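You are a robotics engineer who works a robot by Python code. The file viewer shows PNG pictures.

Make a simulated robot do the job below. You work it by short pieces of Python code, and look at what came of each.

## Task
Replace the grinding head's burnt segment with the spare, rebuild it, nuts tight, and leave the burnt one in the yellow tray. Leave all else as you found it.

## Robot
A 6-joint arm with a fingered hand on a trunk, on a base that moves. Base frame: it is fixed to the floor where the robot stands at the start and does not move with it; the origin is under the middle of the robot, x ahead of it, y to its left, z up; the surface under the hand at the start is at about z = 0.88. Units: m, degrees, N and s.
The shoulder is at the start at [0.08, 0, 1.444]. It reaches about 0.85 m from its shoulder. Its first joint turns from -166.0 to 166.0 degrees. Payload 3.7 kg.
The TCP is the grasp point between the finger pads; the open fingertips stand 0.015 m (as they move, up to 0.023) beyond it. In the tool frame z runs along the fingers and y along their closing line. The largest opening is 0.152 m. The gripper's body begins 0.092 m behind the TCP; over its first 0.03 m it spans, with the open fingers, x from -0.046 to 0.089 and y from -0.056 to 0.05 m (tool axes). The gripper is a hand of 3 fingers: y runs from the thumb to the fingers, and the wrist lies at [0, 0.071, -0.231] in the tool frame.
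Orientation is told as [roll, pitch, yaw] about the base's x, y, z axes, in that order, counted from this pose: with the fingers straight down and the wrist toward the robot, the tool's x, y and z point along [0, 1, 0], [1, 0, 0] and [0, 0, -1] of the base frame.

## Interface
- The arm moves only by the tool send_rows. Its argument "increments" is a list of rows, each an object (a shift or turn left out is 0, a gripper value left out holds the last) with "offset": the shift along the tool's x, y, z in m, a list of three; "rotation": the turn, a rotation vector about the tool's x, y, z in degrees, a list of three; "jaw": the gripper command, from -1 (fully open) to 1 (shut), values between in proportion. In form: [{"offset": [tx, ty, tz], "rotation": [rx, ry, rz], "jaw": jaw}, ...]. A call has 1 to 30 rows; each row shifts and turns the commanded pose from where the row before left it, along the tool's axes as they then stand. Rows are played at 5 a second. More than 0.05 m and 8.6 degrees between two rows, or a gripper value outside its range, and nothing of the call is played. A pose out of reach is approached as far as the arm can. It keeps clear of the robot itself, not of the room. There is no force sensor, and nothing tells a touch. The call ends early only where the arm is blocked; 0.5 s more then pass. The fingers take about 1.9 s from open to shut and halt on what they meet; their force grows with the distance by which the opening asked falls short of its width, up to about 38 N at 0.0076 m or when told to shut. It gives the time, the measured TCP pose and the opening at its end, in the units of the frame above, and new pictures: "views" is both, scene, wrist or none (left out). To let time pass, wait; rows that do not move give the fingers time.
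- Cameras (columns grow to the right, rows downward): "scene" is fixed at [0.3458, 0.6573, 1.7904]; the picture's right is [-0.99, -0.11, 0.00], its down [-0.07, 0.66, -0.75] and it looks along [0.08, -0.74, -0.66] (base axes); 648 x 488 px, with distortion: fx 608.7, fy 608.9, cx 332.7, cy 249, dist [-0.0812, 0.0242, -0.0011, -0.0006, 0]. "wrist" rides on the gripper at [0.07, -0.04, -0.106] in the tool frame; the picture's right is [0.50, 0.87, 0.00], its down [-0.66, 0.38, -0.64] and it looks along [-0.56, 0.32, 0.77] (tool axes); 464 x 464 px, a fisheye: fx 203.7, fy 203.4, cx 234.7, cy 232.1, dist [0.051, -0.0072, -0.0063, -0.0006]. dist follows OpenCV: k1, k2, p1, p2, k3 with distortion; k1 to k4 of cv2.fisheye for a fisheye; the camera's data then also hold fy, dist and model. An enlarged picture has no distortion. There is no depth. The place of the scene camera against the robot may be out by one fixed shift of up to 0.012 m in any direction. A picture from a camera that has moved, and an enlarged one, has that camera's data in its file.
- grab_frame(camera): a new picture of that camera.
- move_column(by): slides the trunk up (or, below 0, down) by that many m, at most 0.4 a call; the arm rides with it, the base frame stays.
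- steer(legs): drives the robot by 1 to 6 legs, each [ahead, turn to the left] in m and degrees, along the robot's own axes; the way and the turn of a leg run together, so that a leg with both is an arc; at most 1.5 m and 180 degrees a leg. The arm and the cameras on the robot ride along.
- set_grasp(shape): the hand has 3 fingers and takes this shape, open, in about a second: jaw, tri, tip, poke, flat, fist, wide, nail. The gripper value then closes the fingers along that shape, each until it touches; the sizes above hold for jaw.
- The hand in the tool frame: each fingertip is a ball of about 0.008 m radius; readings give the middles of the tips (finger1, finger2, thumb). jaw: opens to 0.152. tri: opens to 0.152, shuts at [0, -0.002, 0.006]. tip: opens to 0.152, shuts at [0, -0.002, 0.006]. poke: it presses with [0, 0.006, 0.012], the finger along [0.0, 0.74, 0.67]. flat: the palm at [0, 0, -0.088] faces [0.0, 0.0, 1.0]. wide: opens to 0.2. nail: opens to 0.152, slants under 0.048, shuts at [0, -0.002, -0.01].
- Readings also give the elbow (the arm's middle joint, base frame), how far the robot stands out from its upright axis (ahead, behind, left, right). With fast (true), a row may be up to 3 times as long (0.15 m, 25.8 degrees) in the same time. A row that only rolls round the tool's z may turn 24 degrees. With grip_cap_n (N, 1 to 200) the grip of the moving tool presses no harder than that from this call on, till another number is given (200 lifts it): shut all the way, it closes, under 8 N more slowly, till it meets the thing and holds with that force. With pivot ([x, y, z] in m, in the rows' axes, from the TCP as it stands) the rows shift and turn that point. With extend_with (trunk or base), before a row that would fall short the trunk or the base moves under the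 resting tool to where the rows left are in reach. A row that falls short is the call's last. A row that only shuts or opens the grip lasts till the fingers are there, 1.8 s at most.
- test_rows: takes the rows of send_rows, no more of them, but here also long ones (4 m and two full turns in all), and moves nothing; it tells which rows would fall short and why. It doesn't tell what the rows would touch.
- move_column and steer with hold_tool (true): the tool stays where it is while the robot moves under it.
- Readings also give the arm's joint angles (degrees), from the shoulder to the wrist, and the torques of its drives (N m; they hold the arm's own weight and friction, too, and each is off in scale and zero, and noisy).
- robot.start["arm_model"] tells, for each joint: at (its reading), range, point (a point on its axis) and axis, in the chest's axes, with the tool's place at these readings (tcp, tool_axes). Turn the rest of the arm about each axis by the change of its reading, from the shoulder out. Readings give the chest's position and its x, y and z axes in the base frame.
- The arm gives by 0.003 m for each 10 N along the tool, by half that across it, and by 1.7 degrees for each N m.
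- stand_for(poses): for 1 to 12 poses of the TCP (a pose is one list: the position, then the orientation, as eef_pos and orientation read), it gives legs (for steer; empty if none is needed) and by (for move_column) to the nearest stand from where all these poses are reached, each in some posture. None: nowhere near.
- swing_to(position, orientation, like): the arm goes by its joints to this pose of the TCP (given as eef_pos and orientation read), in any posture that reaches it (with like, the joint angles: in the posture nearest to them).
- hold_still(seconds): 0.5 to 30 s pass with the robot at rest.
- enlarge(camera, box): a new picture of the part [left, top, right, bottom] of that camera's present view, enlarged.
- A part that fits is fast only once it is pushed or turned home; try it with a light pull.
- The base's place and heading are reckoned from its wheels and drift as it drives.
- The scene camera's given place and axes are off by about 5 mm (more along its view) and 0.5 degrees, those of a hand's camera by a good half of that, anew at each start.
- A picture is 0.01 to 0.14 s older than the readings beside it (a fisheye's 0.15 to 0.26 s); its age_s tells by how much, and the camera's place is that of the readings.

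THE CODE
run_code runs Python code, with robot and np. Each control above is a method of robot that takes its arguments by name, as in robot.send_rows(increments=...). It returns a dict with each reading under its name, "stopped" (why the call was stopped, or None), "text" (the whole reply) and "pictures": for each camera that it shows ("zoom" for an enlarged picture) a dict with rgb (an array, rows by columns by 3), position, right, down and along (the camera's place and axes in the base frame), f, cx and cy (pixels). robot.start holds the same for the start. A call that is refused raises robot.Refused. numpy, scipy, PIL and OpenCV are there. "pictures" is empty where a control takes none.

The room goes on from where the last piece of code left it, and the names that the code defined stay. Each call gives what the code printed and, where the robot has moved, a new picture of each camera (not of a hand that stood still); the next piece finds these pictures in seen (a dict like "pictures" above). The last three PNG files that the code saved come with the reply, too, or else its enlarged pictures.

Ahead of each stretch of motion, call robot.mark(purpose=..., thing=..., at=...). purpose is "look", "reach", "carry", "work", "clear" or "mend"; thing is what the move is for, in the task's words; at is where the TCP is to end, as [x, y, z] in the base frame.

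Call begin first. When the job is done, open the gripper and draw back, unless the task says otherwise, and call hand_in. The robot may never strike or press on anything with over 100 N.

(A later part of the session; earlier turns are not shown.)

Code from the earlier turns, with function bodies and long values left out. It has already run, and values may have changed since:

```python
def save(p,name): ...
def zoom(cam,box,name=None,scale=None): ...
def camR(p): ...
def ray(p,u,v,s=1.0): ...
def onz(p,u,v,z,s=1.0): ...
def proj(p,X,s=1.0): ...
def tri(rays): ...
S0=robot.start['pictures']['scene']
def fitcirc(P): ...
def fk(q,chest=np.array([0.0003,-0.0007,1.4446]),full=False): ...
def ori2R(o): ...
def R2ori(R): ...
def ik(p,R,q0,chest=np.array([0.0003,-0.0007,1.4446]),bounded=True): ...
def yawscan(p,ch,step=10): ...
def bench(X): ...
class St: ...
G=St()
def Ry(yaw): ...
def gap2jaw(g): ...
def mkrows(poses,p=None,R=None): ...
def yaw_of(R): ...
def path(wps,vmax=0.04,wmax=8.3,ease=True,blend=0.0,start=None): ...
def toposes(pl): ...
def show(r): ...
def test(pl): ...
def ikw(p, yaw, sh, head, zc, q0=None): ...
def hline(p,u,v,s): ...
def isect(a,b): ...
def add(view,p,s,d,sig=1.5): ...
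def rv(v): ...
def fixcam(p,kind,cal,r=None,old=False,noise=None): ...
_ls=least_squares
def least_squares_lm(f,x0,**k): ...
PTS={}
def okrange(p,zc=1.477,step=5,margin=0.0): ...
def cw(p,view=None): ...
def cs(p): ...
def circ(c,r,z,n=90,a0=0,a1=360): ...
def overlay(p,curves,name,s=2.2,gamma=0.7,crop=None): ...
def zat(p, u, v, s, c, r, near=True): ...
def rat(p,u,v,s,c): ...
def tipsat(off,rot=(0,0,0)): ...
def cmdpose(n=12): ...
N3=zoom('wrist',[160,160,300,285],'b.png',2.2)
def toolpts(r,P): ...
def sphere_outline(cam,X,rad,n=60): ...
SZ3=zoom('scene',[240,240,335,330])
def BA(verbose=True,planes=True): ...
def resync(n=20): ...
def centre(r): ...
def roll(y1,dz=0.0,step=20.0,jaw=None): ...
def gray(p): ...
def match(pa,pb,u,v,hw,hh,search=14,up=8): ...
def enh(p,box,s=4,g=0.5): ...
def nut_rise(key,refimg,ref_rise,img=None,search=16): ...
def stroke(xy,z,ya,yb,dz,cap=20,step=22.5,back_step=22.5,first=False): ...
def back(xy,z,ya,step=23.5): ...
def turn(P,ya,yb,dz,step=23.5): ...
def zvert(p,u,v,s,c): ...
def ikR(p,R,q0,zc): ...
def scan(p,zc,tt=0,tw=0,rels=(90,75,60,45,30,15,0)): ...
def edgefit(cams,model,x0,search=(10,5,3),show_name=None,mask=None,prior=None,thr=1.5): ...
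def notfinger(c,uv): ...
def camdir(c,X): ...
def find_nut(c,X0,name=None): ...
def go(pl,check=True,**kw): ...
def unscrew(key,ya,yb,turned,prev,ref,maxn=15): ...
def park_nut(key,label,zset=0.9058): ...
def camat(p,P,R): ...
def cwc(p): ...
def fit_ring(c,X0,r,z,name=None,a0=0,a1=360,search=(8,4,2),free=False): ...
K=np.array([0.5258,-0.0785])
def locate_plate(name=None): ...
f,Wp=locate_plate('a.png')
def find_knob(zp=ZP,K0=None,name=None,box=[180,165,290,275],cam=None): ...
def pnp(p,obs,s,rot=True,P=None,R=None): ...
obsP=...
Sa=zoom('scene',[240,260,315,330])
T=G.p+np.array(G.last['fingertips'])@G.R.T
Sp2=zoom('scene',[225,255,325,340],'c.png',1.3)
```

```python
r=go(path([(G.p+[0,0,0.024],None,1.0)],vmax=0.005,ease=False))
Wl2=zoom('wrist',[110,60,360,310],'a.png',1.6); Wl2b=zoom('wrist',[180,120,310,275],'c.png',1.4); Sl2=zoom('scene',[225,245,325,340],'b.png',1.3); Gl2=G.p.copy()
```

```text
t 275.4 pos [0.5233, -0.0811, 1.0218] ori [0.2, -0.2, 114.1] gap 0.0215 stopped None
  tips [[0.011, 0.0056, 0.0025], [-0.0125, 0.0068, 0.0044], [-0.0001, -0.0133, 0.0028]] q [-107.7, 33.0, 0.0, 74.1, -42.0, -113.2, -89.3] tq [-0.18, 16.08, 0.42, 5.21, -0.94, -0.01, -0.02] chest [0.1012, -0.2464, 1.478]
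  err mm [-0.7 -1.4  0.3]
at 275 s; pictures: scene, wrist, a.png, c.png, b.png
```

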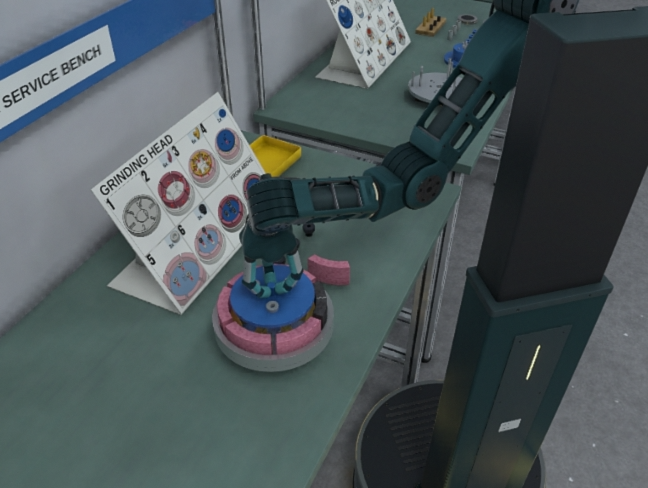

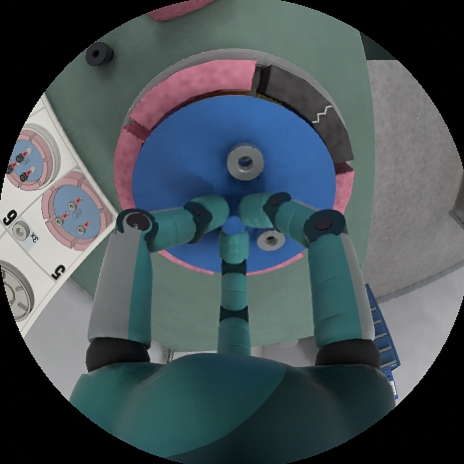

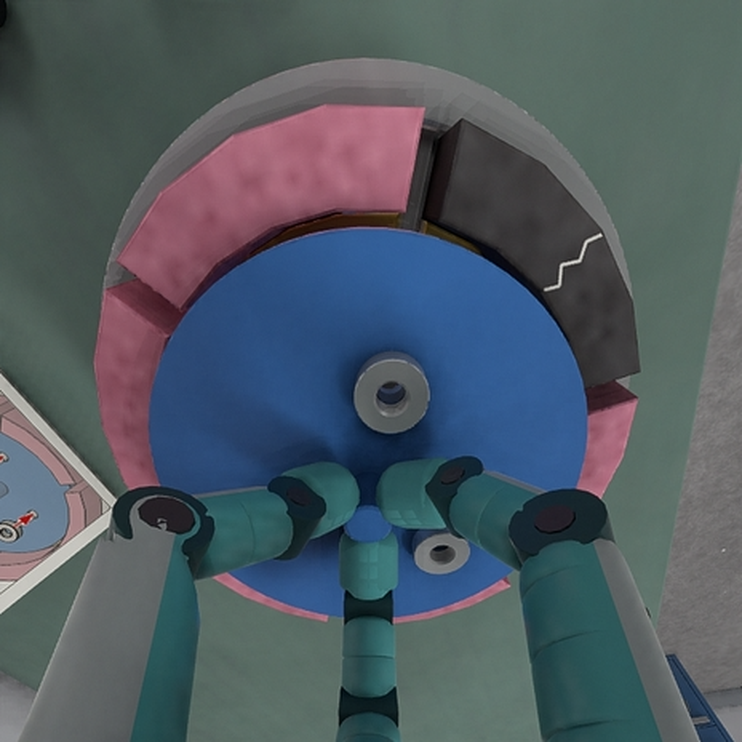

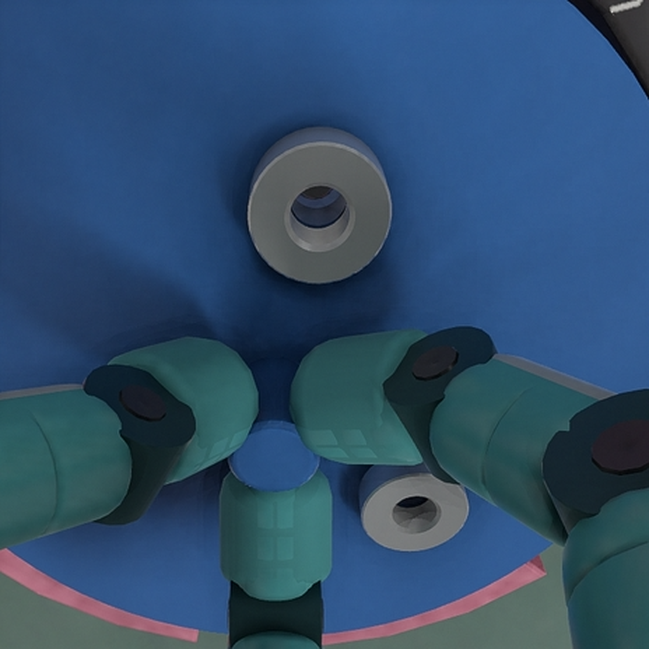

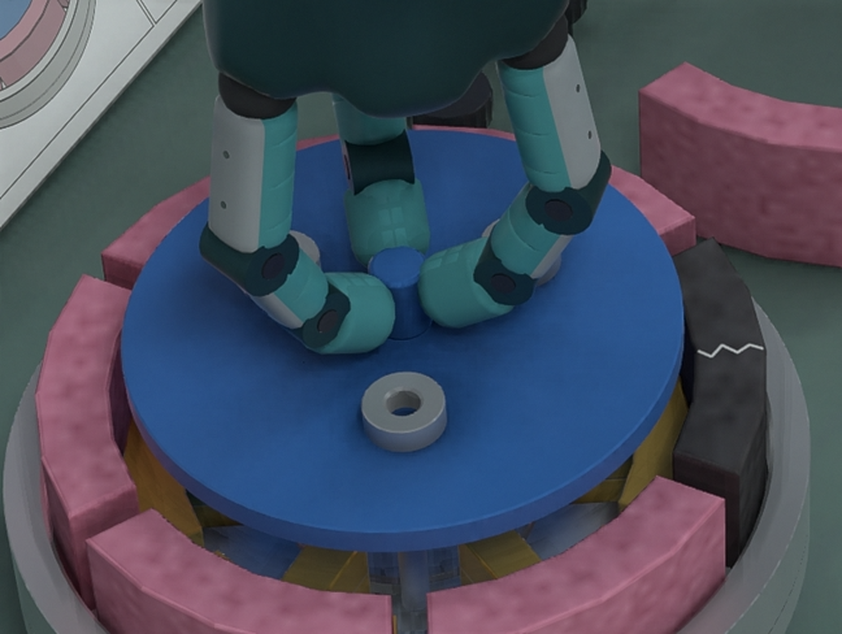

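```python
PP=np.array([0.385,-0.405])
pl=path([((0.523,-0.085,1.034),118,1.0),((0.46,-0.23,1.03),128,1.0),((0.392,-0.39,0.985),128,1.0),((PP[0],PP[1],0.95),128,1.0),((PP[0],PP[1],0.915),128,1.0)],vmax=0.024,wmax=4,blend=0.9)
# gentle start
pl=[(G.p+(pl[0][0]-G.p)*0.4,G.yaw+0.5,1.0)]+pl
pl+=path([((PP[0],PP[1],0.9065),128,1.0)],vmax=0.003,ease=False,start=pl[-1])
r=go(pl)
Wq=zoom('wrist',[110,60,360,310],'a.png',1.4)
u,v=proj(cs(S0),[PP[0],PP[1],0.9])[0]; PB=[int(u-45),int(v-40),int(u+45),int(v+35)]; Sq=zoom('scene',PB,'b.png',1.3)
c=cs(Sq); a=camdir(c,PP)
print(edgefit(c,lambda x,ci:[circ(x,0.0755,x[2],100,a+100,a+260)],[*PP,0.8843],search=(8,4,2),prior=[0.003,0.003,0.003]))
```

```text
t 280.6 pos [0.3845, -0.4033, 0.9081] ori [-0.1, 0.2, 127.9] gap 0.0214 stopped None
  tips [[0.01, 0.0058, 0.002], [-0.0125, 0.0068, 0.0044], [-0.0001, -0.0133, 0.0028]] q [-60.6, -14.7, 0.0, 112.4, -29.0, -69.5, -131.6] tq [0.46, 2.74, -0.16, 5.96, -0.58, 0.47, 0.02] chest [0.1011, -0.2467, 1.4781]
  err mm [-0.5  1.7  1.6]
(array([ 0.3826, -0.3949,  0.8968]), 0.08351869403029509, 101, 103)
at 281 s; pictures: scene, wrist, a.png, b.png
```

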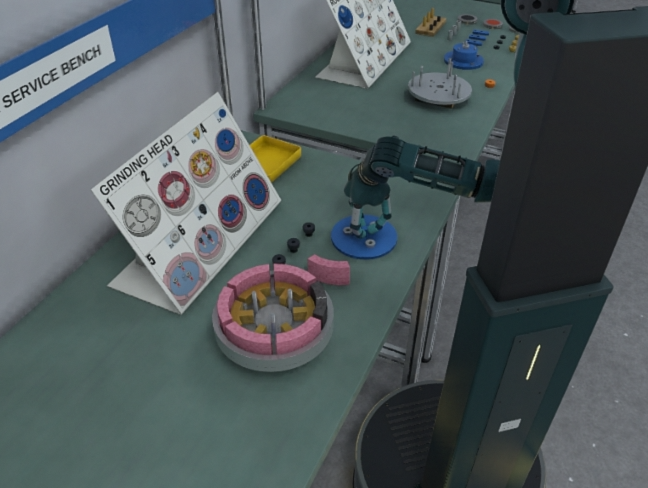

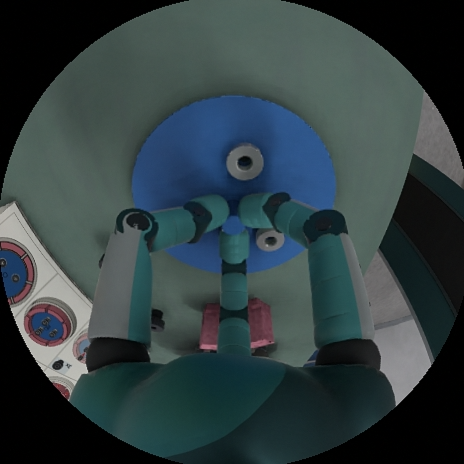

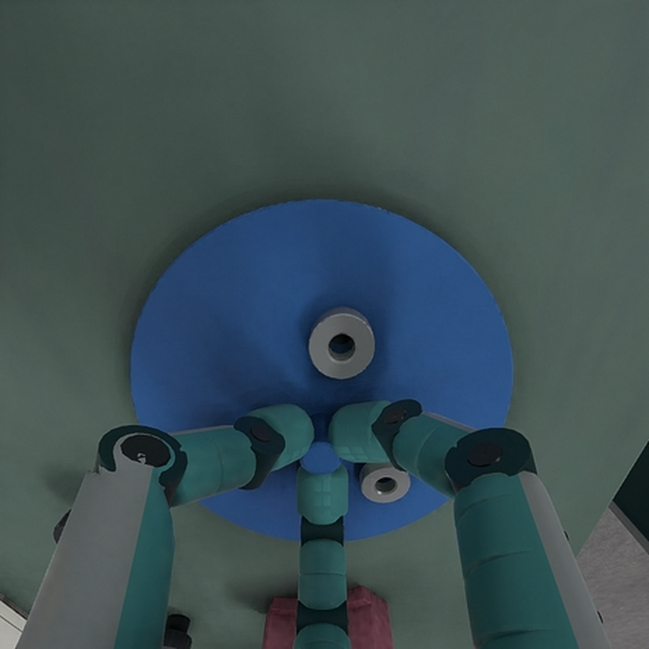

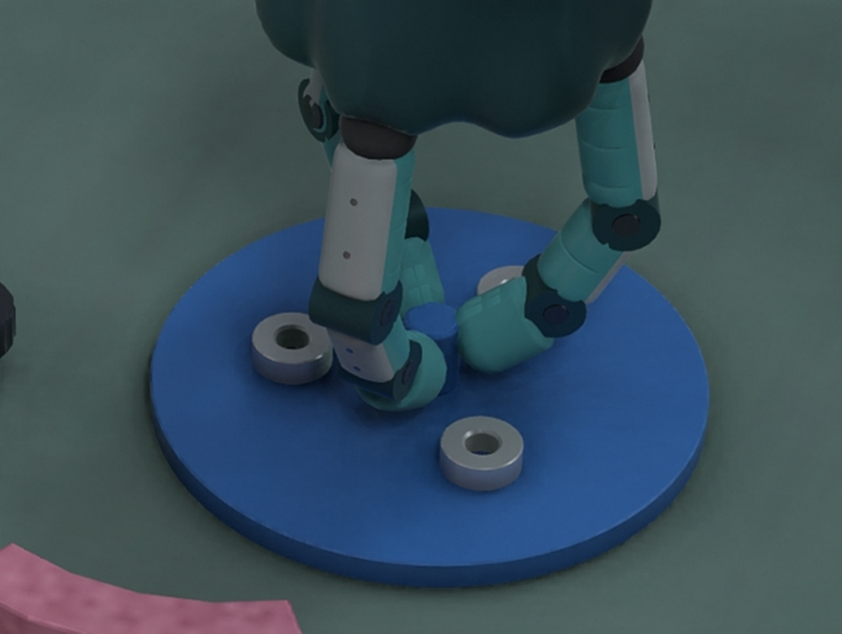

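```python
r=go([(G.p+[0,0,-0.002],G.yaw,1.0)])
Sq2=zoom('scene',PB)
print('spacer',match(Sq,Sq2,482/1.3,452/1.3,36,30),'hand',match(Sq,Sq2,352/1.3,225/1.3,25,40))
```

```text
t 281.3 pos [0.3845, -0.4033, 0.9077] ori [-0.1, 0.2, 127.9] gap 0.0216 stopped None
  tips [[0.01, 0.0058, 0.002], [-0.0125, 0.0068, 0.0044], [-0.0001, -0.0133, 0.0028]] q [-60.6, -14.6, 0.0, 112.2, -29.1, -69.3, -131.6] tq [-0.26, 2.37, -0.09, 4.77, -0.44, 0.28, -0.01] chest [0.1, -0.2471, 1.4771]
  err mm [-0.5  1.7  3.2]
spacer (array([0.625, 0.   ]), 0.997) hand (array([0.625, 1.   ]), 0.993)
at 281 s; pictures: scene, wrist, 402_zoom.png
```

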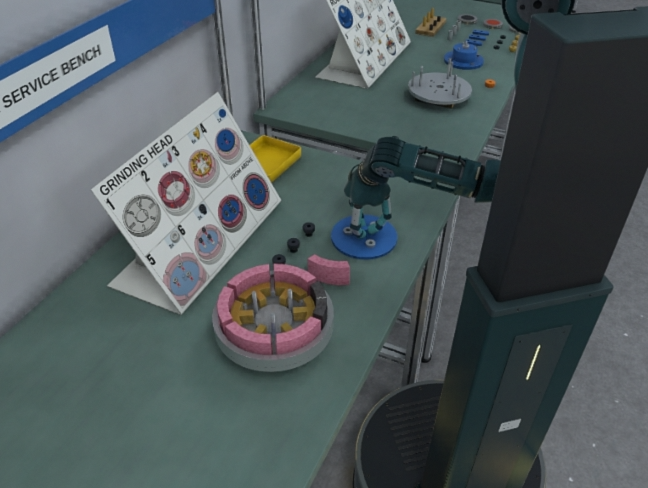

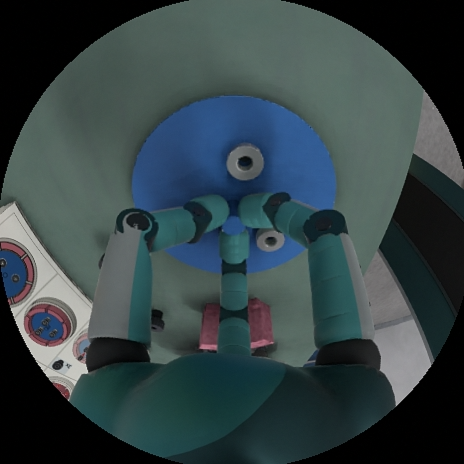

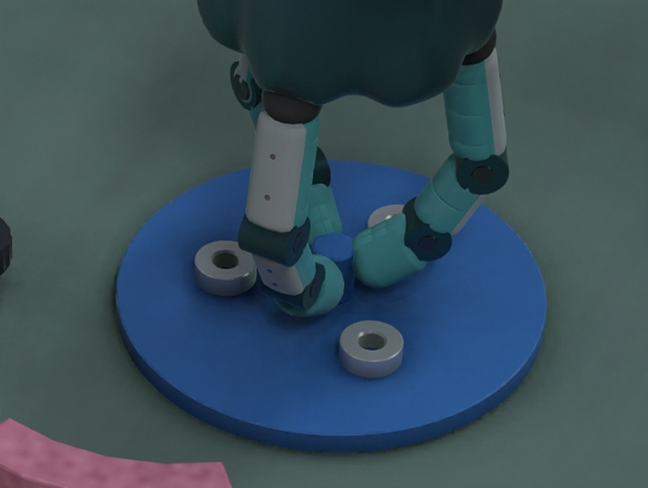

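```python
So=zoom('scene',[215,255,335,365],'a.png',1.8)
So2=zoom('scene',[268,275,335,340],'b.png',1.8)
Sd=zoom('scene',[183,120,223,160],'c.png',1.0)
```

```text
at 281 s; pictures: a.png, b.png, c.png
```

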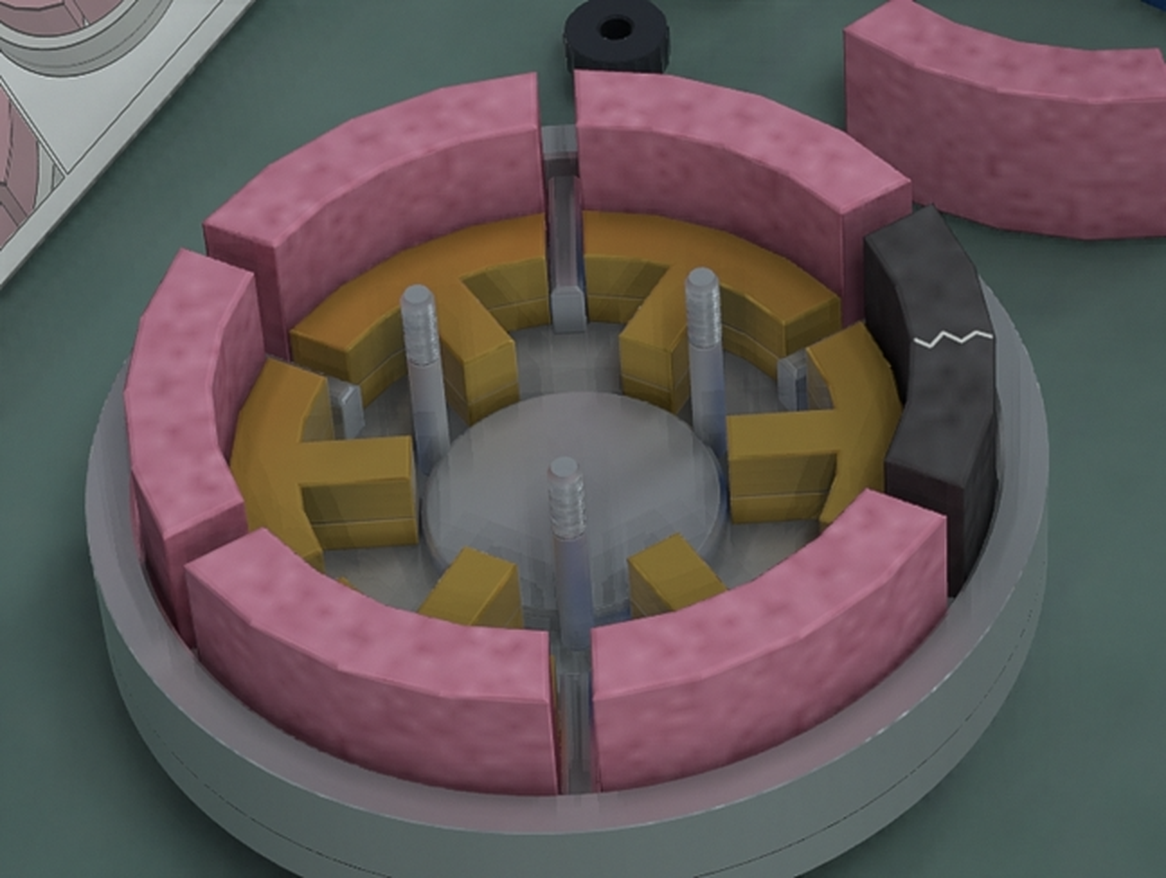

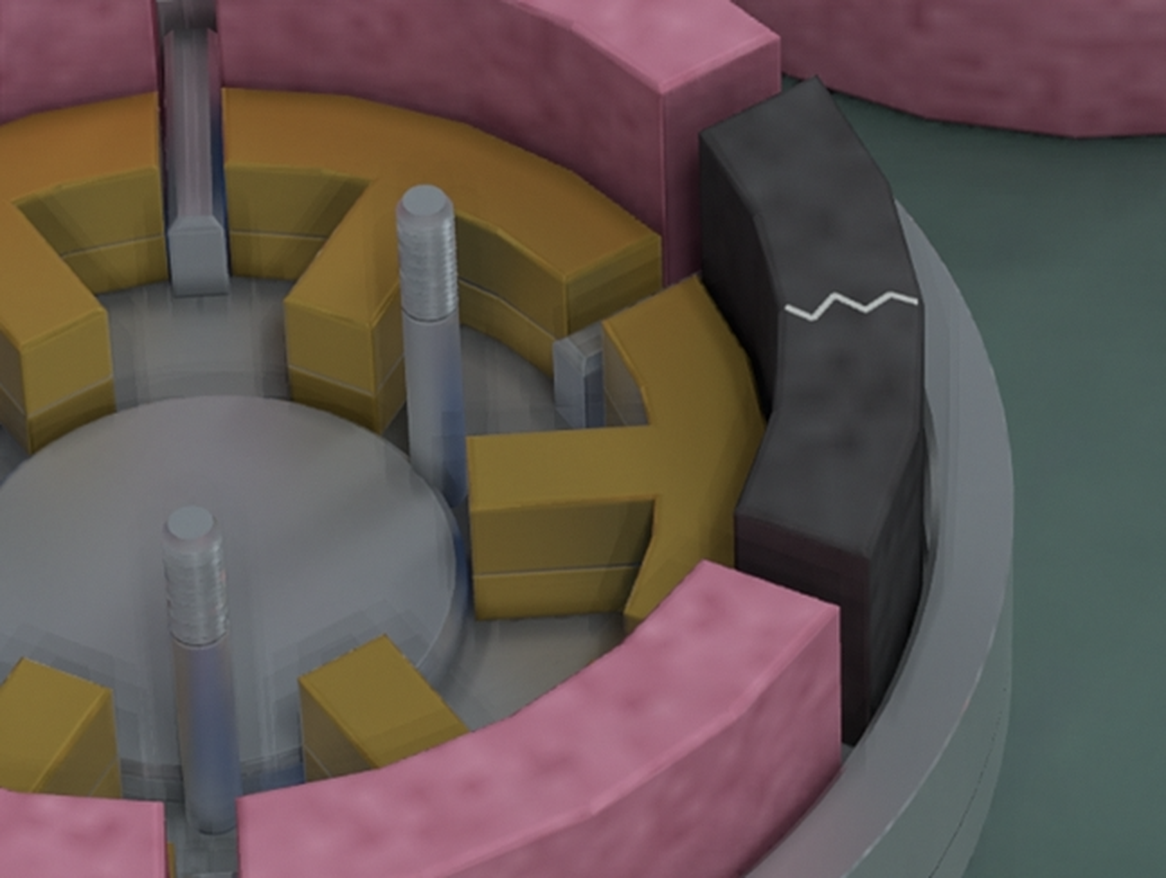

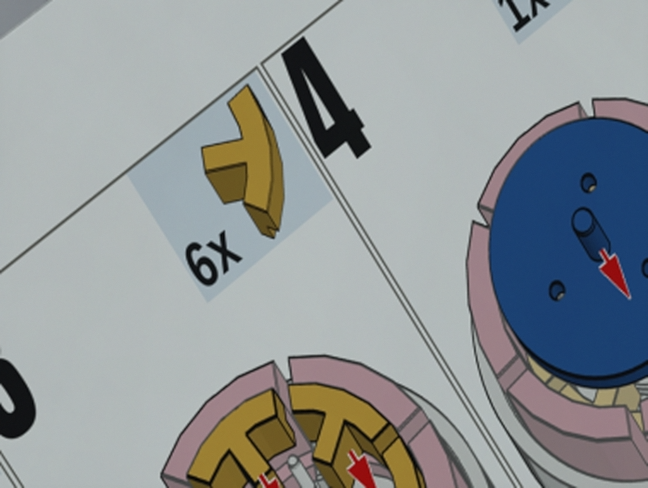

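```python
c=cs(So2); K3=np.r_[K,0]
def pol(X): d=X[:2]-K; return round(np.hypot(*d),4),round(np.degrees(np.arctan2(d[1],d[0]))%360,1),round(X[2],4)
AX=192.7
def al(X,ang=None):
    a=np.radians(AX if ang is None else ang); d=X[:2]-K; return np.array([d@[np.cos(a),np.sin(a)],d@[-np.sin(a),np.cos(a)],X[2]])
top={'rib end far':(468,436),'rib end near':(471,512),'root far':(648,425),'root near':(657,497),'arc in far':(603,324),'arc out far':(698,276),'arc in near':(626,614),'arc out mid':(767,425)}
for z in (0.958,0.960):
    print(z,{k:al(onz(c,*v,z,1.8))[:2].round(4).tolist() for k,v in top.items()})
Xn=onz(c,471,512,0.960,1.8); print('line',zvert(c,474,574,1.8,Xn),'bottom',zvert(c,477,618,1.8,Xn))
print('B jaw',[al(onz(c,*v,0.96,1.8),AX+60).round(4) for v in ((223,88),(227,165),(370,181),(285,299),(371,319),(566,280),(660,238))])
for z in (0.942,0.945,0.948):
    print('boss',z,fitcirc([onz(cs(So),u,v,z,1.8) for u,v in ((580,392),(500,402),(440,445),(422,490),(660,408),(712,455),(720,485),(680,548),(470,562))]))
Xd=onz(c,172,232,0.95,1.8); print('divider',[ (z,al(onz(c,172,232,z,1.8),AX+90),al(onz(c,224,232,z,1.8),AX+90)) for z in (0.948,0.952)], al(onz(c,174,294,0.936,1.8),AX+90))
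print('rim',[(z,fitcirc([onz(cs(So),u,v,z,1.8) for u,v in ((570,833),(380,800),(85,500),(1048,460),(1000,305),(110,385),(800,782))])) for z in (0.955,0.958)])
# finger 1 joints, from the scene picture with the hand on the knob
def onplane(p,u,v,s,P0,n):
    o,d=ray(p,u,v,s); return o+d*((P0-o)@n)/(d@n)
for p,s,P,pts in ((Sa,1.5,np.array([0.5277,-0.0773,0.9881]),[(695,333),(628,452),(625,95)]),(Sp2,1.3,np.array([0.5258,-0.0785,0.9850]),[(577,277),(518,354),(553,110)]),(SZ3,1.8,np.array([0.5003,-0.1037,1.0223]),[(887,267),(831,393),(800,45)])):
    a=np.radians(174.3 if p is not SZ3 else 176.4); dr=np.array([np.cos(a),np.sin(a),0]); n=np.array([np.sin(a),-np.cos(a),0])
    out=[]
    for i,uv in enumerate(pts):
        X=onplane(cs(p),*uv,s,P+n*(0.009 if i<2 else 0),n)-P; out.append((round(X@dr,4),round(X[2],4)))
    print(out)
```

```text
0.958 {'rib end far': [0.0371, 0.007], 'rib end near': [0.0369, -0.0073], 'root far': [0.0621, 0.007], 'root near': [0.0625, -0.0067], 'arc in far': [0.0569, 0.0269], 'arc out far': [0.0708, 0.0351], 'arc in near': [0.057, -0.0277], 'arc out mid': [0.0785, 0.0056]}
0.96 {'rib end far': [0.0371, 0.0051], 'rib end near': [0.0369, -0.0091], 'root far': [0.062, 0.0051], 'root near': [0.0624, -0.0085], 'arc in far': [0.0569, 0.0249], 'arc out far': [0.0707, 0.0332], 'arc in near': [0.0569, -0.0296], 'arc out mid': [0.0784, 0.0037]}
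line 0.9475054734198546 bottom 0.9385158827380486
B jaw [array([0.069, 0.034, 0.96 ]), array([0.0554, 0.026 , 0.96  ]), array([0.0612, 0.006 , 0.96  ]), array([0.0355, 0.0058, 0.96  ]), array([ 0.0371, -0.007 ,  0.96  ]), array([ 0.0555, -0.0282,  0.96  ]), array([ 0.0685, -0.0365,  0.96  ])]
boss 0.942 (array([ 0.5268, -0.0802]), np.float64(0.033474278719127434), np.float64(0.0014018397550552997))
boss 0.945 (array([ 0.5261, -0.0775]), np.float64(0.033355362163826556), np.float64(0.0013968597536595055))
boss 0.948 (array([ 0.5254, -0.0748]), np.float64(0.03323644560853612), np.float64(0.0013918797522637783))
divider [(0.948, array([0.0601, 0.0033, 0.948 ]), array([ 0.0595, -0.0041,  0.948 ])), (0.952, array([0.0562, 0.0031, 0.952 ]), array([ 0.0555, -0.0042,  0.952 ]))] [0.0595 0.0037 0.936 ]
rim [(0.955, (array([ 0.526 , -0.0803]), np.float64(0.11177316260368143), np.float64(0.001337158719102256))), (0.958, (array([ 0.5253, -0.0776]), np.float64(0.1113698830715695), np.float64(0.0013323342269787471)))]
[(np.float64(0.0538), np.float64(0.0433)), (np.float64(0.041), np.float64(0.0114)), (np.float64(0.0408), np.float64(0.0867))]
[(np.float64(0.0486), np.float64(0.0434)), (np.float64(0.0329), np.float64(0.0134)), (np.float64(0.0418), np.float64(0.0875))]
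[(np.float64(0.0594), np.float64(0.0459)), (np.float64(0.0488), np.float64(0.0126)), (np.float64(0.0422), np.float64(0.0876))]
at 281 s; pictures: none, as the robot has not moved
```

```python
FD=np.array([[np.cos(np.radians(a)),np.sin(np.radians(a)),0] for a in (30,150,270)])
def sd_rcyl(X,E,ax,Rc,rf,L=0.035):
    # rounded cylinder with its end face centre at E, axis ax pointing back along the link
    d=X-E; s=d@ax; r=np.linalg.norm(d-s[...,None]*ax,axis=-1)
    a=r-(Rc-rf); b=np.maximum(rf-s,s-(L-rf))
    return np.minimum(np.maximum(a,b),0)+np.hypot(np.maximum(a,0),np.maximum(b,0))-rf
silW={2:[(135,197),(190,199),(240,225),(275,275),(289,330),(280,375),(245,412),(190,447),(135,480),(60,222)],
0:[(1015,194),(930,194),(865,199),(820,228),(790,280),(779,335),(790,385),(825,417),(875,440),(950,449),(1010,456)],
1:[(451,850),(451,760),(458,712),(490,678),(544,662),(598,677),(630,712),(637,760),(637,850)]}
silS={0:[(800,340),(765,355),(735,378),(719,405),(722,440),(745,462),(780,474),(820,457),(860,428)],1:[(470,430),(497,447),(510,480),(503,515),(480,537),(445,544),(400,533)],2:[(476,205),(480,250),(497,290),(535,309),(570,298),(592,265),(590,200)]}
P3=np.array([0.5003,-0.1037,1.0223]); Rt3=Ry(116.4); cW=camat(N3,P3,Rt3); cS=cs(SZ3)
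def tray_(c,uv,s):
    o,d=ray(c,*uv,s); return Rt3.T@(o-P3),Rt3.T@d
RW={i:[tray_(cW,uv,2.2) for uv in v] for i,v in silW.items()}; RS={i:[tray_(cS,uv,1.8) for uv in v] for i,v in silS.items()}
def f(x):
    rho,z,th,Rc,rf=x[:5]; res=[]
    for RR,off in ((RW,np.zeros(3)),(RS,x[5:8])):
        for i,rays in RR.items():
            ax=FD[i]*np.cos(th)-np.array([0,0,np.sin(th)]); E=FD[i]*(rho+x[8+i])+[0,0,z]
            for o,d in rays:
                t0=(E-o-off)@d; t=t0+np.linspace(-0.04,0.04,321)
                res.append(sd_rcyl(o+off+t[:,None]*d,E,ax,Rc,rf).min()/0.0002)
    return np.r_[res,x[5:8]/0.001,x[8:11]/0.0004]
s=_ls(f,[0.029,0.007,np.radians(42),0.0098,0.005,0,0,0,0,0,0],x_scale=[1e-3,1e-3,0.05]+[1e-3]*8)
print(s.x,np.degrees(s.x[2]),np.abs(s.fun).max()*0.2,np.sqrt((s.fun**2).mean())*0.2)
rho,z,th,Rc,rf=s.x[:5]
print('innermost',rho+rf*np.cos(th)-(Rc-rf)*np.sin(th)-rf,'at h',-z+rf*np.sin(th)+(Rc-rf)*np.cos(th),'lowest h',-z+rf*np.sin(th)-(Rc-rf)*np.cos(th)-rf)
```

```text
[ 0.0302  0.012   0.8325  0.0107  0.0099 -0.0015  0.0024 -0.0015 -0.0004 -0.0007  0.0011] 47.699664815994254 2.089518863406619 0.7230997195467372
innermost 0.02644081012859051 at h -0.004183218851309412 lowest h -0.01512102838194758
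at 281 s; pictures: none, as the robot has not moved
```

```python
def finger_pts(rt):
    # centre line (radial,height,radius) of a finger whose tip reads at radius rt
    dj=np.interp(rt,[0.0133,0.0222,0.032],[0.033,0.041,0.049]); mj=np.interp(rt,[0.0133,0.0222,0.032],[0.0486,0.0538,0.0594])
    h0=np.interp(rt,[0.012,0.019],[-0.0025,-0.0045])
    K_=np.array([[rt+0.005,h0,0.0102],[dj,0.0125,0.0095],[mj,0.044,0.0095]])
    t=np.r_[np.linspace(0,1,8),np.linspace(1,2,9)[1:]]
    return np.c_[[np.interp(t,[0,1,2],K_[:,i]) for i in range(3)]].T
def sd_box(X,lo,hi):
    q=np.maximum(np.array(lo)-X,X-np.array(hi)); return np.linalg.norm(np.maximum(q,0),axis=-1)+np.minimum(q.max(-1),0)
def rotz(X,a):
    a=np.radians(a); return np.c_[X[:,0]*np.cos(a)+X[:,1]*np.sin(a),-X[:,0]*np.sin(a)+X[:,1]*np.cos(a),X[:,2]]
def sd_ring(X,r0,r1,z1):
    r=np.hypot(X[:,0],X[:,1]); a=np.maximum(r0-r,r-r1); b=X[:,2]-z1
    return np.hypot(np.maximum(a,0),np.maximum(b,0))+np.minimum(np.maximum(a,b),0)
ZJ=0.9585
def obst(X):
    return dict(rib=sd_box(X,[0.037,-0.007,0.9],[0.065,0.007,ZJ]),arc=sd_ring(X,0.0625,0.079,ZJ),seg=sd_ring(X,0.0795,0.1,0.9857),
      boss=sd_ring(X,-1,0.034,0.944),
      stud=np.min([np.hypot(np.maximum(np.hypot(X[:,0]-0.038*np.cos(a),X[:,1]-0.038*np.sin(a))-0.004,-1),np.maximum(X[:,2]-0.9925,0)) for a in np.radians([30,150,270])],0),
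      other=np.min([sd_box(rotz(X,a),[0.037,-0.007,0.9],[0.065,0.007,ZJ]) for a in (60,-60,120,-120,180)],0))
def handR(dyaw,ta,tl):
    # local frame: x outward, y lateral; thumb points inward at dyaw=0
    return rv([0,np.radians(-ta),0])@rv([np.radians(tl),0,0])@rv([0,0,np.radians(dyaw)])
def fpts(P,Rh,ang,rt):
    F=finger_pts(rt); a=np.radians(ang); return np.array(P)+np.c_[F[:,0]*np.cos(a),F[:,0]*np.sin(a),F[:,1]]@Rh.T,F[:,2]
def evalg(P,Rh,rto,verbose=False):
    out={}
    for nm,ang in (('studside',60),('free',-60),('end',180)):
        X,Rr=fpts(P,Rh,ang,rto); o={k:(v-Rr).min() for k,v in obst(X).items()}
        con=None
        for rt in np.arange(rto,0.0079,-0.0005):
            X,Rr=fpts(P,Rh,ang,rt); oc=obst(X)
            if (oc['rib']-Rr).min()<-0.0007: con=(rt,X[0],{k:(v-Rr).min() for k,v in oc.items()}); break
        out[nm]=(o,con)
        if verbose: print(nm,'open',{k:round(v*1000,1) for k,v in o.items()},'\n     shut',None if con is None else (round(con[0],4),con[1],{k:round(v*1000,1) for k,v in con[2].items()}))
    return out
for rT in (0.037,0.040):
    print('rT',rT); evalg([rT,0,0.960],handR(0,0,0),0.018,True)
def score(x):
    o=evalg(x[:3],handR(*x[3:6]),x[6]); cl=[]
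    for nm,(op,con) in o.items():
        cl+=[op['rib']-0.0005,op['arc']+0.001,op['seg'],op['stud'],op['boss']+0.001,op['other']]
        if con is None: cl.append(-0.004 if nm=='end' else -0.02); continue
        cl+=[con[2]['arc']+0.001,con[2]['stud'],con[2]['boss']+0.001,(ZJ-con[1][2])-0.0015]
        if nm!='end': cl.append(con[1][0]-0.040)
    cl=np.array(cl); return -np.log(np.exp(-cl/0.0006).sum())*0.0006
from scipy.optimize import differential_evolution
res=differential_evolution(lambda x:-score(x),[(0.032,0.048),(-0.006,0.006),(0.956,0.966),(-25,25),(-12,16),(-15,15),(0.015,0.023)],maxiter=25,popsize=8,seed=1,polish=False)
print(res.x,-res.fun*1000); _=evalg(res.x[:3],handR(*res.x[3:6]),res.x[6],True)
```

```text
rT 0.037
studside open {'rib': np.float64(2.7), 'arc': np.float64(-3.1), 'seg': np.float64(-0.1), 'boss': np.float64(11.7), 'stud': np.float64(1.4), 'other': np.float64(14.8)} 
     shut (np.float64(0.014), array([0.0465, 0.0165, 0.9569]), {'rib': np.float64(-0.7), 'arc': np.float64(-0.2), 'seg': np.float64(2.4), 'boss': np.float64(9.9), 'stud': np.float64(-0.4), 'other': np.float64(14.8)})
free open {'rib': np.float64(2.7), 'arc': np.float64(-3.1), 'seg': np.float64(-0.1), 'boss': np.float64(11.7), 'stud': np.float64(27.7), 'other': np.float64(14.8)} 
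     shut (np.float64(0.014), array([ 0.0465, -0.0165,  0.9569]), {'rib': np.float64(-0.7), 'arc': np.float64(-0.2), 'seg': np.float64(2.4), 'boss': np.float64(9.9), 'stud': np.float64(23.8), 'other': np.float64(14.8)})
end open {'rib': np.float64(12.8), 'arc': np.float64(38.3), 'seg': np.float64(55.3), 'boss': np.float64(1.6), 'stud': np.float64(12.6), 'other': np.float64(20.2)} 
     shut None
rT 0.04
studside open {'rib': np.float64(2.7), 'arc': np.float64(-5.4), 'seg': np.float64(-2.5), 'boss': np.float64(14.1), 'stud': np.float64(4.4), 'other': np.float64(17.4)} 
     shut (np.float64(0.014), array([0.0495, 0.0165, 0.9569]), {'rib': np.float64(-0.7), 'arc': np.float64(-2.4), 'seg': np.float64(-0.1), 'boss': np.float64(12.1), 'stud': np.float64(2.6), 'other': np.float64(17.4)})
free open {'rib': np.float64(2.7), 'arc': np.float64(-5.4), 'seg': np.float64(-2.5), 'boss': np.float64(14.1), 'stud': np.float64(28.9), 'other': np.float64(17.4)} 
     shut (np.float64(0.014), array([ 0.0495, -0.0165,  0.9569]), {'rib': np.float64(-0.7), 'arc': np.float64(-2.4), 'seg': np.float64(-0.1), 'boss': np.float64(12.1), 'stud': np.float64(24.9), 'other': np.float64(17.4)})
end open {'rib': np.float64(9.8), 'arc': np.float64(35.3), 'seg': np.float64(52.3), 'boss': np.float64(1.6), 'stud': np.float64(10.6), 'other': np.float64(19.3)} 
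     shut None
[ 0.0353 -0.0004  0.9588 -6.3895  3.2071  1.9435  0.017 ] -4.006406777635399
studside open {'rib': np.float64(0.2), 'arc': np.float64(-1.9), 'seg': np.float64(2.3), 'boss': np.float64(11.2), 'stud': np.float64(1.5), 'other': np.float64(16.2)} 
     shut (np.float64(0.0155), array([0.0476, 0.0162, 0.9566]), {'rib': np.float64(-1.0), 'arc': np.float64(-0.8), 'seg': np.float64(3.3), 'boss': np.float64(10.4), 'stud': np.float64(0.8), 'other': np.float64(16.0)})
free open {'rib': np.float64(3.2), 'arc': np.float64(-0.5), 'seg': np.float64(3.6), 'boss': np.float64(8.1), 'stud': np.float64(26.9), 'other': np.float64(10.4)} 
     shut (np.float64(0.0125), array([ 0.0425, -0.0164,  0.956 ]), {'rib': np.float64(-0.8), 'arc': np.float64(2.4), 'seg': np.float64(5.8), 'boss': np.float64(6.5), 'stud': np.float64(22.4), 'other': np.float64(10.9)})
end open {'rib': np.float64(13.1), 'arc': np.float64(38.4), 'seg': np.float64(53.8), 'boss': np.float64(-0.4), 'stud': np.float64(9.8), 'other': np.float64(18.3)} 
     shut None
at 281 s; pictures: none, as the robot has not moved
```

```python
GPP=(G.p.copy(),G.yaw)
robot.mark(purpose='clear',thing='blue plate with spacers',at=[float(PP[0]),float(PP[1]),0.945])
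r=go([(G.p+[0,0,0.003],G.yaw,gap2jaw(0.030))],quiet=True)
EA=np.array([np.cos(np.radians(AX)),np.sin(np.radians(AX)),0]); EL=np.array([-EA[1],EA[0],0])
def hp(a,l,z): return np.r_[K,0]+a*EA+l*EL+[0,0,z]
T=hp(0.0375,0,1.012)
pl=path([((PP[0],PP[1],0.93),128,None)],vmax=0.012,ease=False)
pl+=path([((PP[0]+0.005,PP[1]+0.015,0.975),132,None),((0.44,-0.23,1.025),162,None),(T+[-0.004,-0.012,0.010],190,gap2jaw(0.024)),(T,AX,gap2jaw(0.023))],vmax=0.04,blend=0.7,start=pl[-1])
robot.mark(purpose='reach',thing='yellow jaw of the burnt segment',at=[float(x) for x in hp(0.039,0,0.96)])
r=go(pl)
Wj=zoom('wrist',[110,60,360,310],'a.png',2.0); Wj2=zoom('wrist',[180,140,290,250],'b.png',1.6); Gj=(G.p.copy(),G.R.copy())
Sq3=zoom('scene',PB,'c.png',1.0)
```

```text
t 285.4 pos [0.4907, -0.0863, 1.0113] ori [0.3, -0.2, -167.3] gap 0.0238 stopped None
  tips [[0.0171, 0.0098, 0.0062], [-0.0166, 0.0092, 0.0068], [0.0001, -0.0199, 0.0058]] q [-104.8, 14.0, 0.0, 103.3, -15.7, -80.5, -158.4] tq [0.18, 9.4, -0.55, 5.22, -0.16, 0.58, 0.08] chest [0.0998, -0.2464, 1.4774]
  err mm [ 1.4825  0.4442 -0.7   ]
at 285 s; pictures: scene, wrist, a.png, b.png, c.png
```

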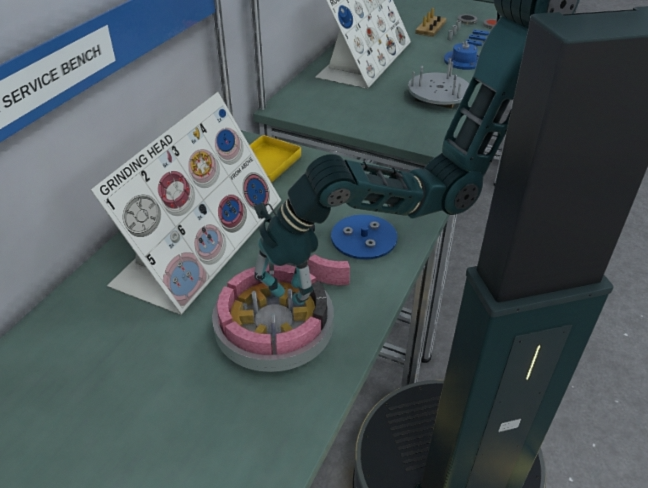

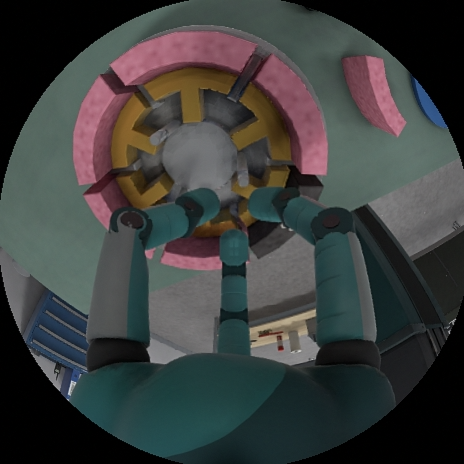

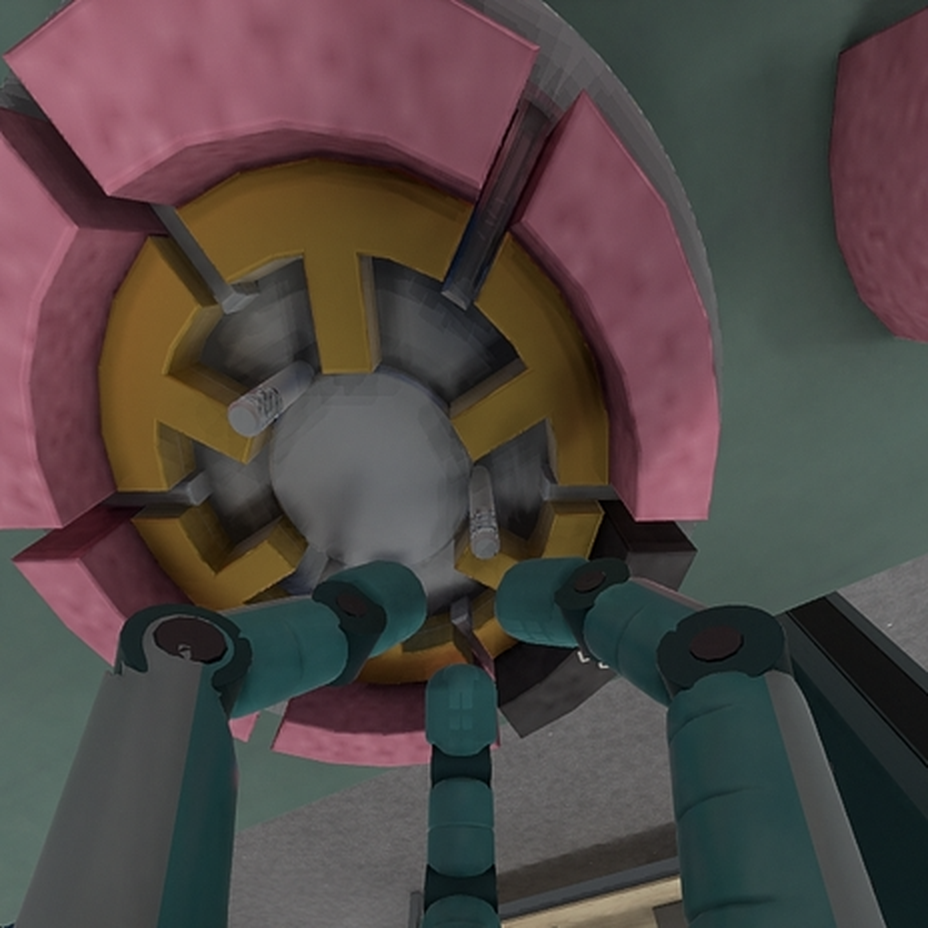

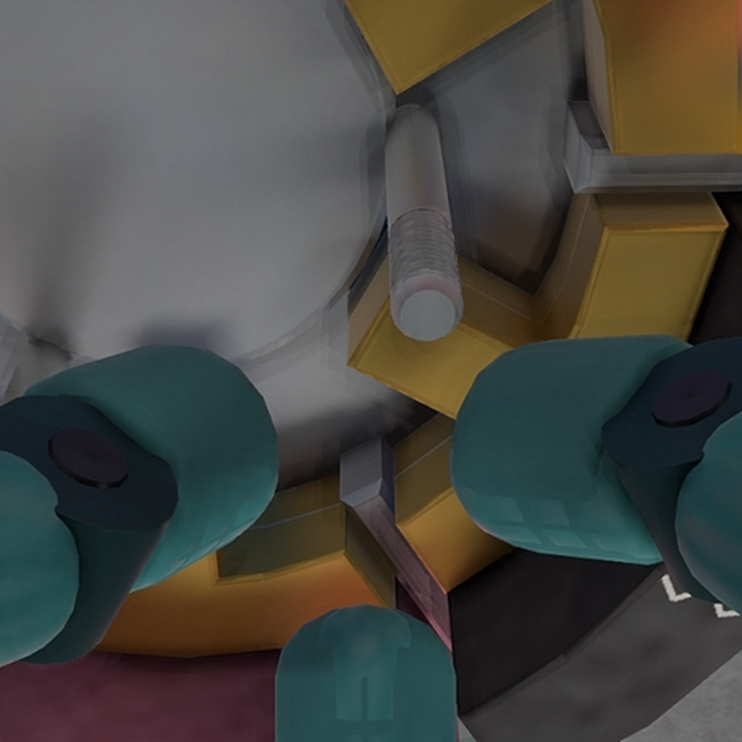

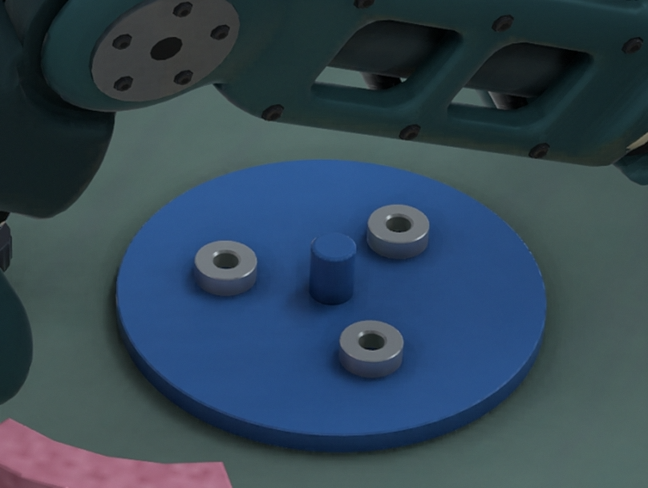

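```python
ZS=0.9857
def segpoly(s,Pt=None,c=None):
    Pt=PTS if Pt is None else Pt; c=K if c is None else c
    out={}
    for t in 'oi':
        a,b=Pt[f'{s}.{t}1'][:2]-c,Pt[f'{s}.{t}2'][:2]-c
        a1=np.arctan2(a[1],a[0]); d=(np.arctan2(b[1],b[0])-a1+np.pi)%(2*np.pi)-np.pi
        out[t]=np.array([np.r_[c+(np.hypot(*a)*(1-f)+np.hypot(*b)*f)*np.array([np.cos(a1+d*f),np.sin(a1+d*f)]),ZS] for f in np.linspace(0,1,5)])
    return out
def line(A,B,n=7,m=0.1): return np.array(A)+np.linspace(m,1-m,n)[:,None]*(np.array(B)-np.array(A))
def seglines(names):
    L=[]
    for s in names:
        p=segpoly(s)
        for t in 'oi': L+=[line(p[t][i],p[t][i+1],5) for i in range(4)]
        L+=[line(p['o'][0],p['i'][0],8),line(p['o'][4],p['i'][4],8)]
    return L
def nohand(c,uv):
    # hides the hand: the fingers' centre lines drawn thick, and the palm
    ok=np.ones(len(uv),bool); rt=np.hypot(*np.array(G.last['fingertips'])[:,:2].T)
    for i in range(3):
        F=finger_pts(rt[i]); F=np.r_[F,[[F[-1,0]+(0.04-F[-1,0])*t,0.044+0.045*t,0.011] for t in np.linspace(0.1,1,8)]]
        X=G.p+(F[:,:1]*FD[i]-F[:,1:2]*np.array([0,0,1.]))@G.R.T
        q=proj(c,X); dep=(X-c['position'])@c['along']; rad=c['f']*(F[:,2]+0.002)/dep*np.sqrt(1+((q-[c['cx'],c['cy']])**2).sum(1)/c['f']**2)
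        ok&=(np.linalg.norm(uv[:,None]-q[None],axis=2)>rad[None]+2).all(1)
    return ok
def locate(names='ABCDEX',name=None,p=None,x0=np.zeros(6),extra=[],mask=None,box=[100,40,370,310]):
    p=zoom('wrist',box) if p is None else p; c=cwc(p); L=seglines(names)+extra; n=np.cumsum([len(l) for l in L])[:-1]; A=np.vstack(L); P=G.p.copy()
    def m(x,ci): return np.split((A-P-x[:3])@rv(x[3:])+P,n)
    f=edgefit(c,m,x0,search=(7,4,2.5),mask=nohand if mask is None else mask,show_name=name,prior=[0.01]*3+[0.004]*3)
    x=f[0]; print('true-cmd mm',x[:3]*1000,'deg',np.degrees(x[3:]),'fit',round(f[1],2),f[2],f[3],' TCP(a,l,z)',al(G.p+x[:3]))
    return x
x=locate(name='a.png')
obs={'A.o1':(3,55),'A.i1':(107,196),'A.i2':(478,190),'A.o2':(539,48),'B.o1':(585,91),'B.i1':(521,222),'B.i2':(637,520),'B.o2':(708,519),'X.o1':(697,549),'X.o2':(520,738),'E.i2':(78,227),'E.i1':(60,528),'D.o2':(13,559),'C.o2':(272,749)}
print(pnp(Wj,obs,2.0))
cj=camat(Wj2,G.p+x[:3],rv(x[3:])@G.R)
print({k:al(onz(cj,*v,ZJ,1.6)).round(4) for k,v in {'end free':(351,366),'arc out':(726,228),'arc in':(606,226),'arc2 out':(446,592),'arc2 in':(398,524)}.items()},al(onz(cj,426,314,0.9925,1.6)))
```

```text
true-cmd mm [0.9195 1.0625 0.0302] deg [-0.2487  0.2588  0.0295] fit 0.24 249 256  TCP(a,l,z) [ 0.0364 -0.0008  1.012 ]
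(array([0.8946, 0.7929, 0.095 ]), array([-0.0203,  0.3012,  0.1052]), np.float64(4.055963078389539))
{'end free': array([ 0.0373, -0.0063,  0.9585]), 'arc out': array([0.0705, 0.0351, 0.9585]), 'arc in': array([0.0566, 0.0277, 0.9585]), 'arc2 out': array([ 0.0702, -0.0345,  0.9585]), 'arc2 in': array([ 0.0567, -0.0266,  0.9585])} [0.0326 0.0192 0.9925]
at 285 s; pictures: a.png
```

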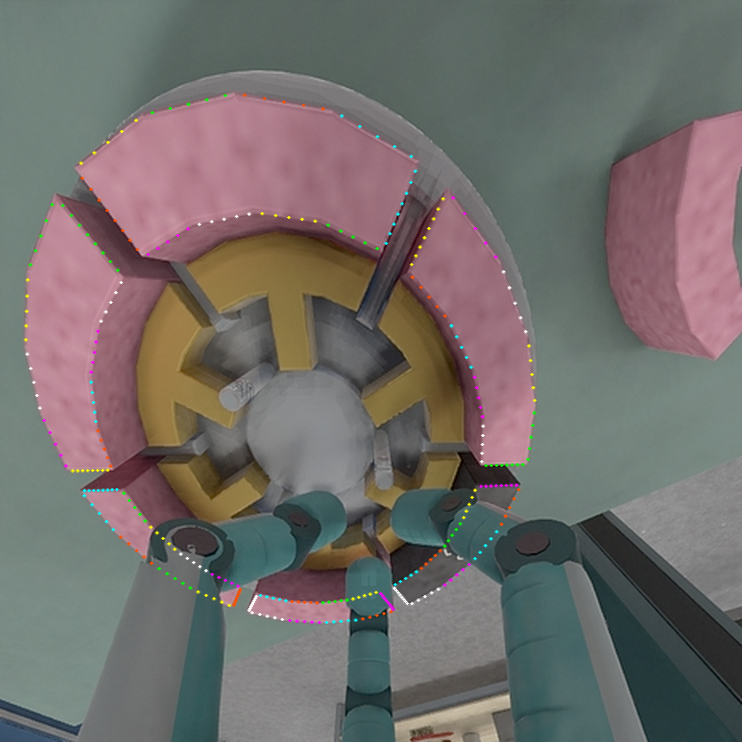

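```python
ERR=x[:3].copy()
T=hp(0.0385,0.0003,0.977)-ERR
r=go(path([((T[0],T[1],1.003),None,None),(T,None,None)],vmax=0.011))
x=locate(x0=x); ERR=x[:3].copy()
Wj3=zoom('wrist',[180,150,290,260],'a.png',1.6); JB=[255,262,335,335]; Sj=zoom('scene',JB,'b.png',1.4)
```

```text
t 286.7 pos [0.4878, -0.089, 0.9776] ori [0.2, -0.2, -167.4] gap 0.0238 stopped None
  tips [[0.0171, 0.0098, 0.0062], [-0.0166, 0.0092, 0.0068], [0.0001, -0.0199, 0.0058]] q [-104.8, 11.7, 0.0, 98.6, -16.1, -73.8, -156.4] tq [-0.08, 10.15, 0.13, 4.68, -0.4, 0.55, 0.13] chest [0.0997, -0.2466, 1.4774]
  err mm [ 0.4116 -0.6807  0.6302]
true-cmd mm [ 0.3652 -0.6863  1.7709] deg [-0.0413  0.1927 -0.2524] fit 0.27 183 197  TCP(a,l,z) [0.0394 0.0019 0.9787]
at 287 s; pictures: scene, wrist, a.png, b.png
```

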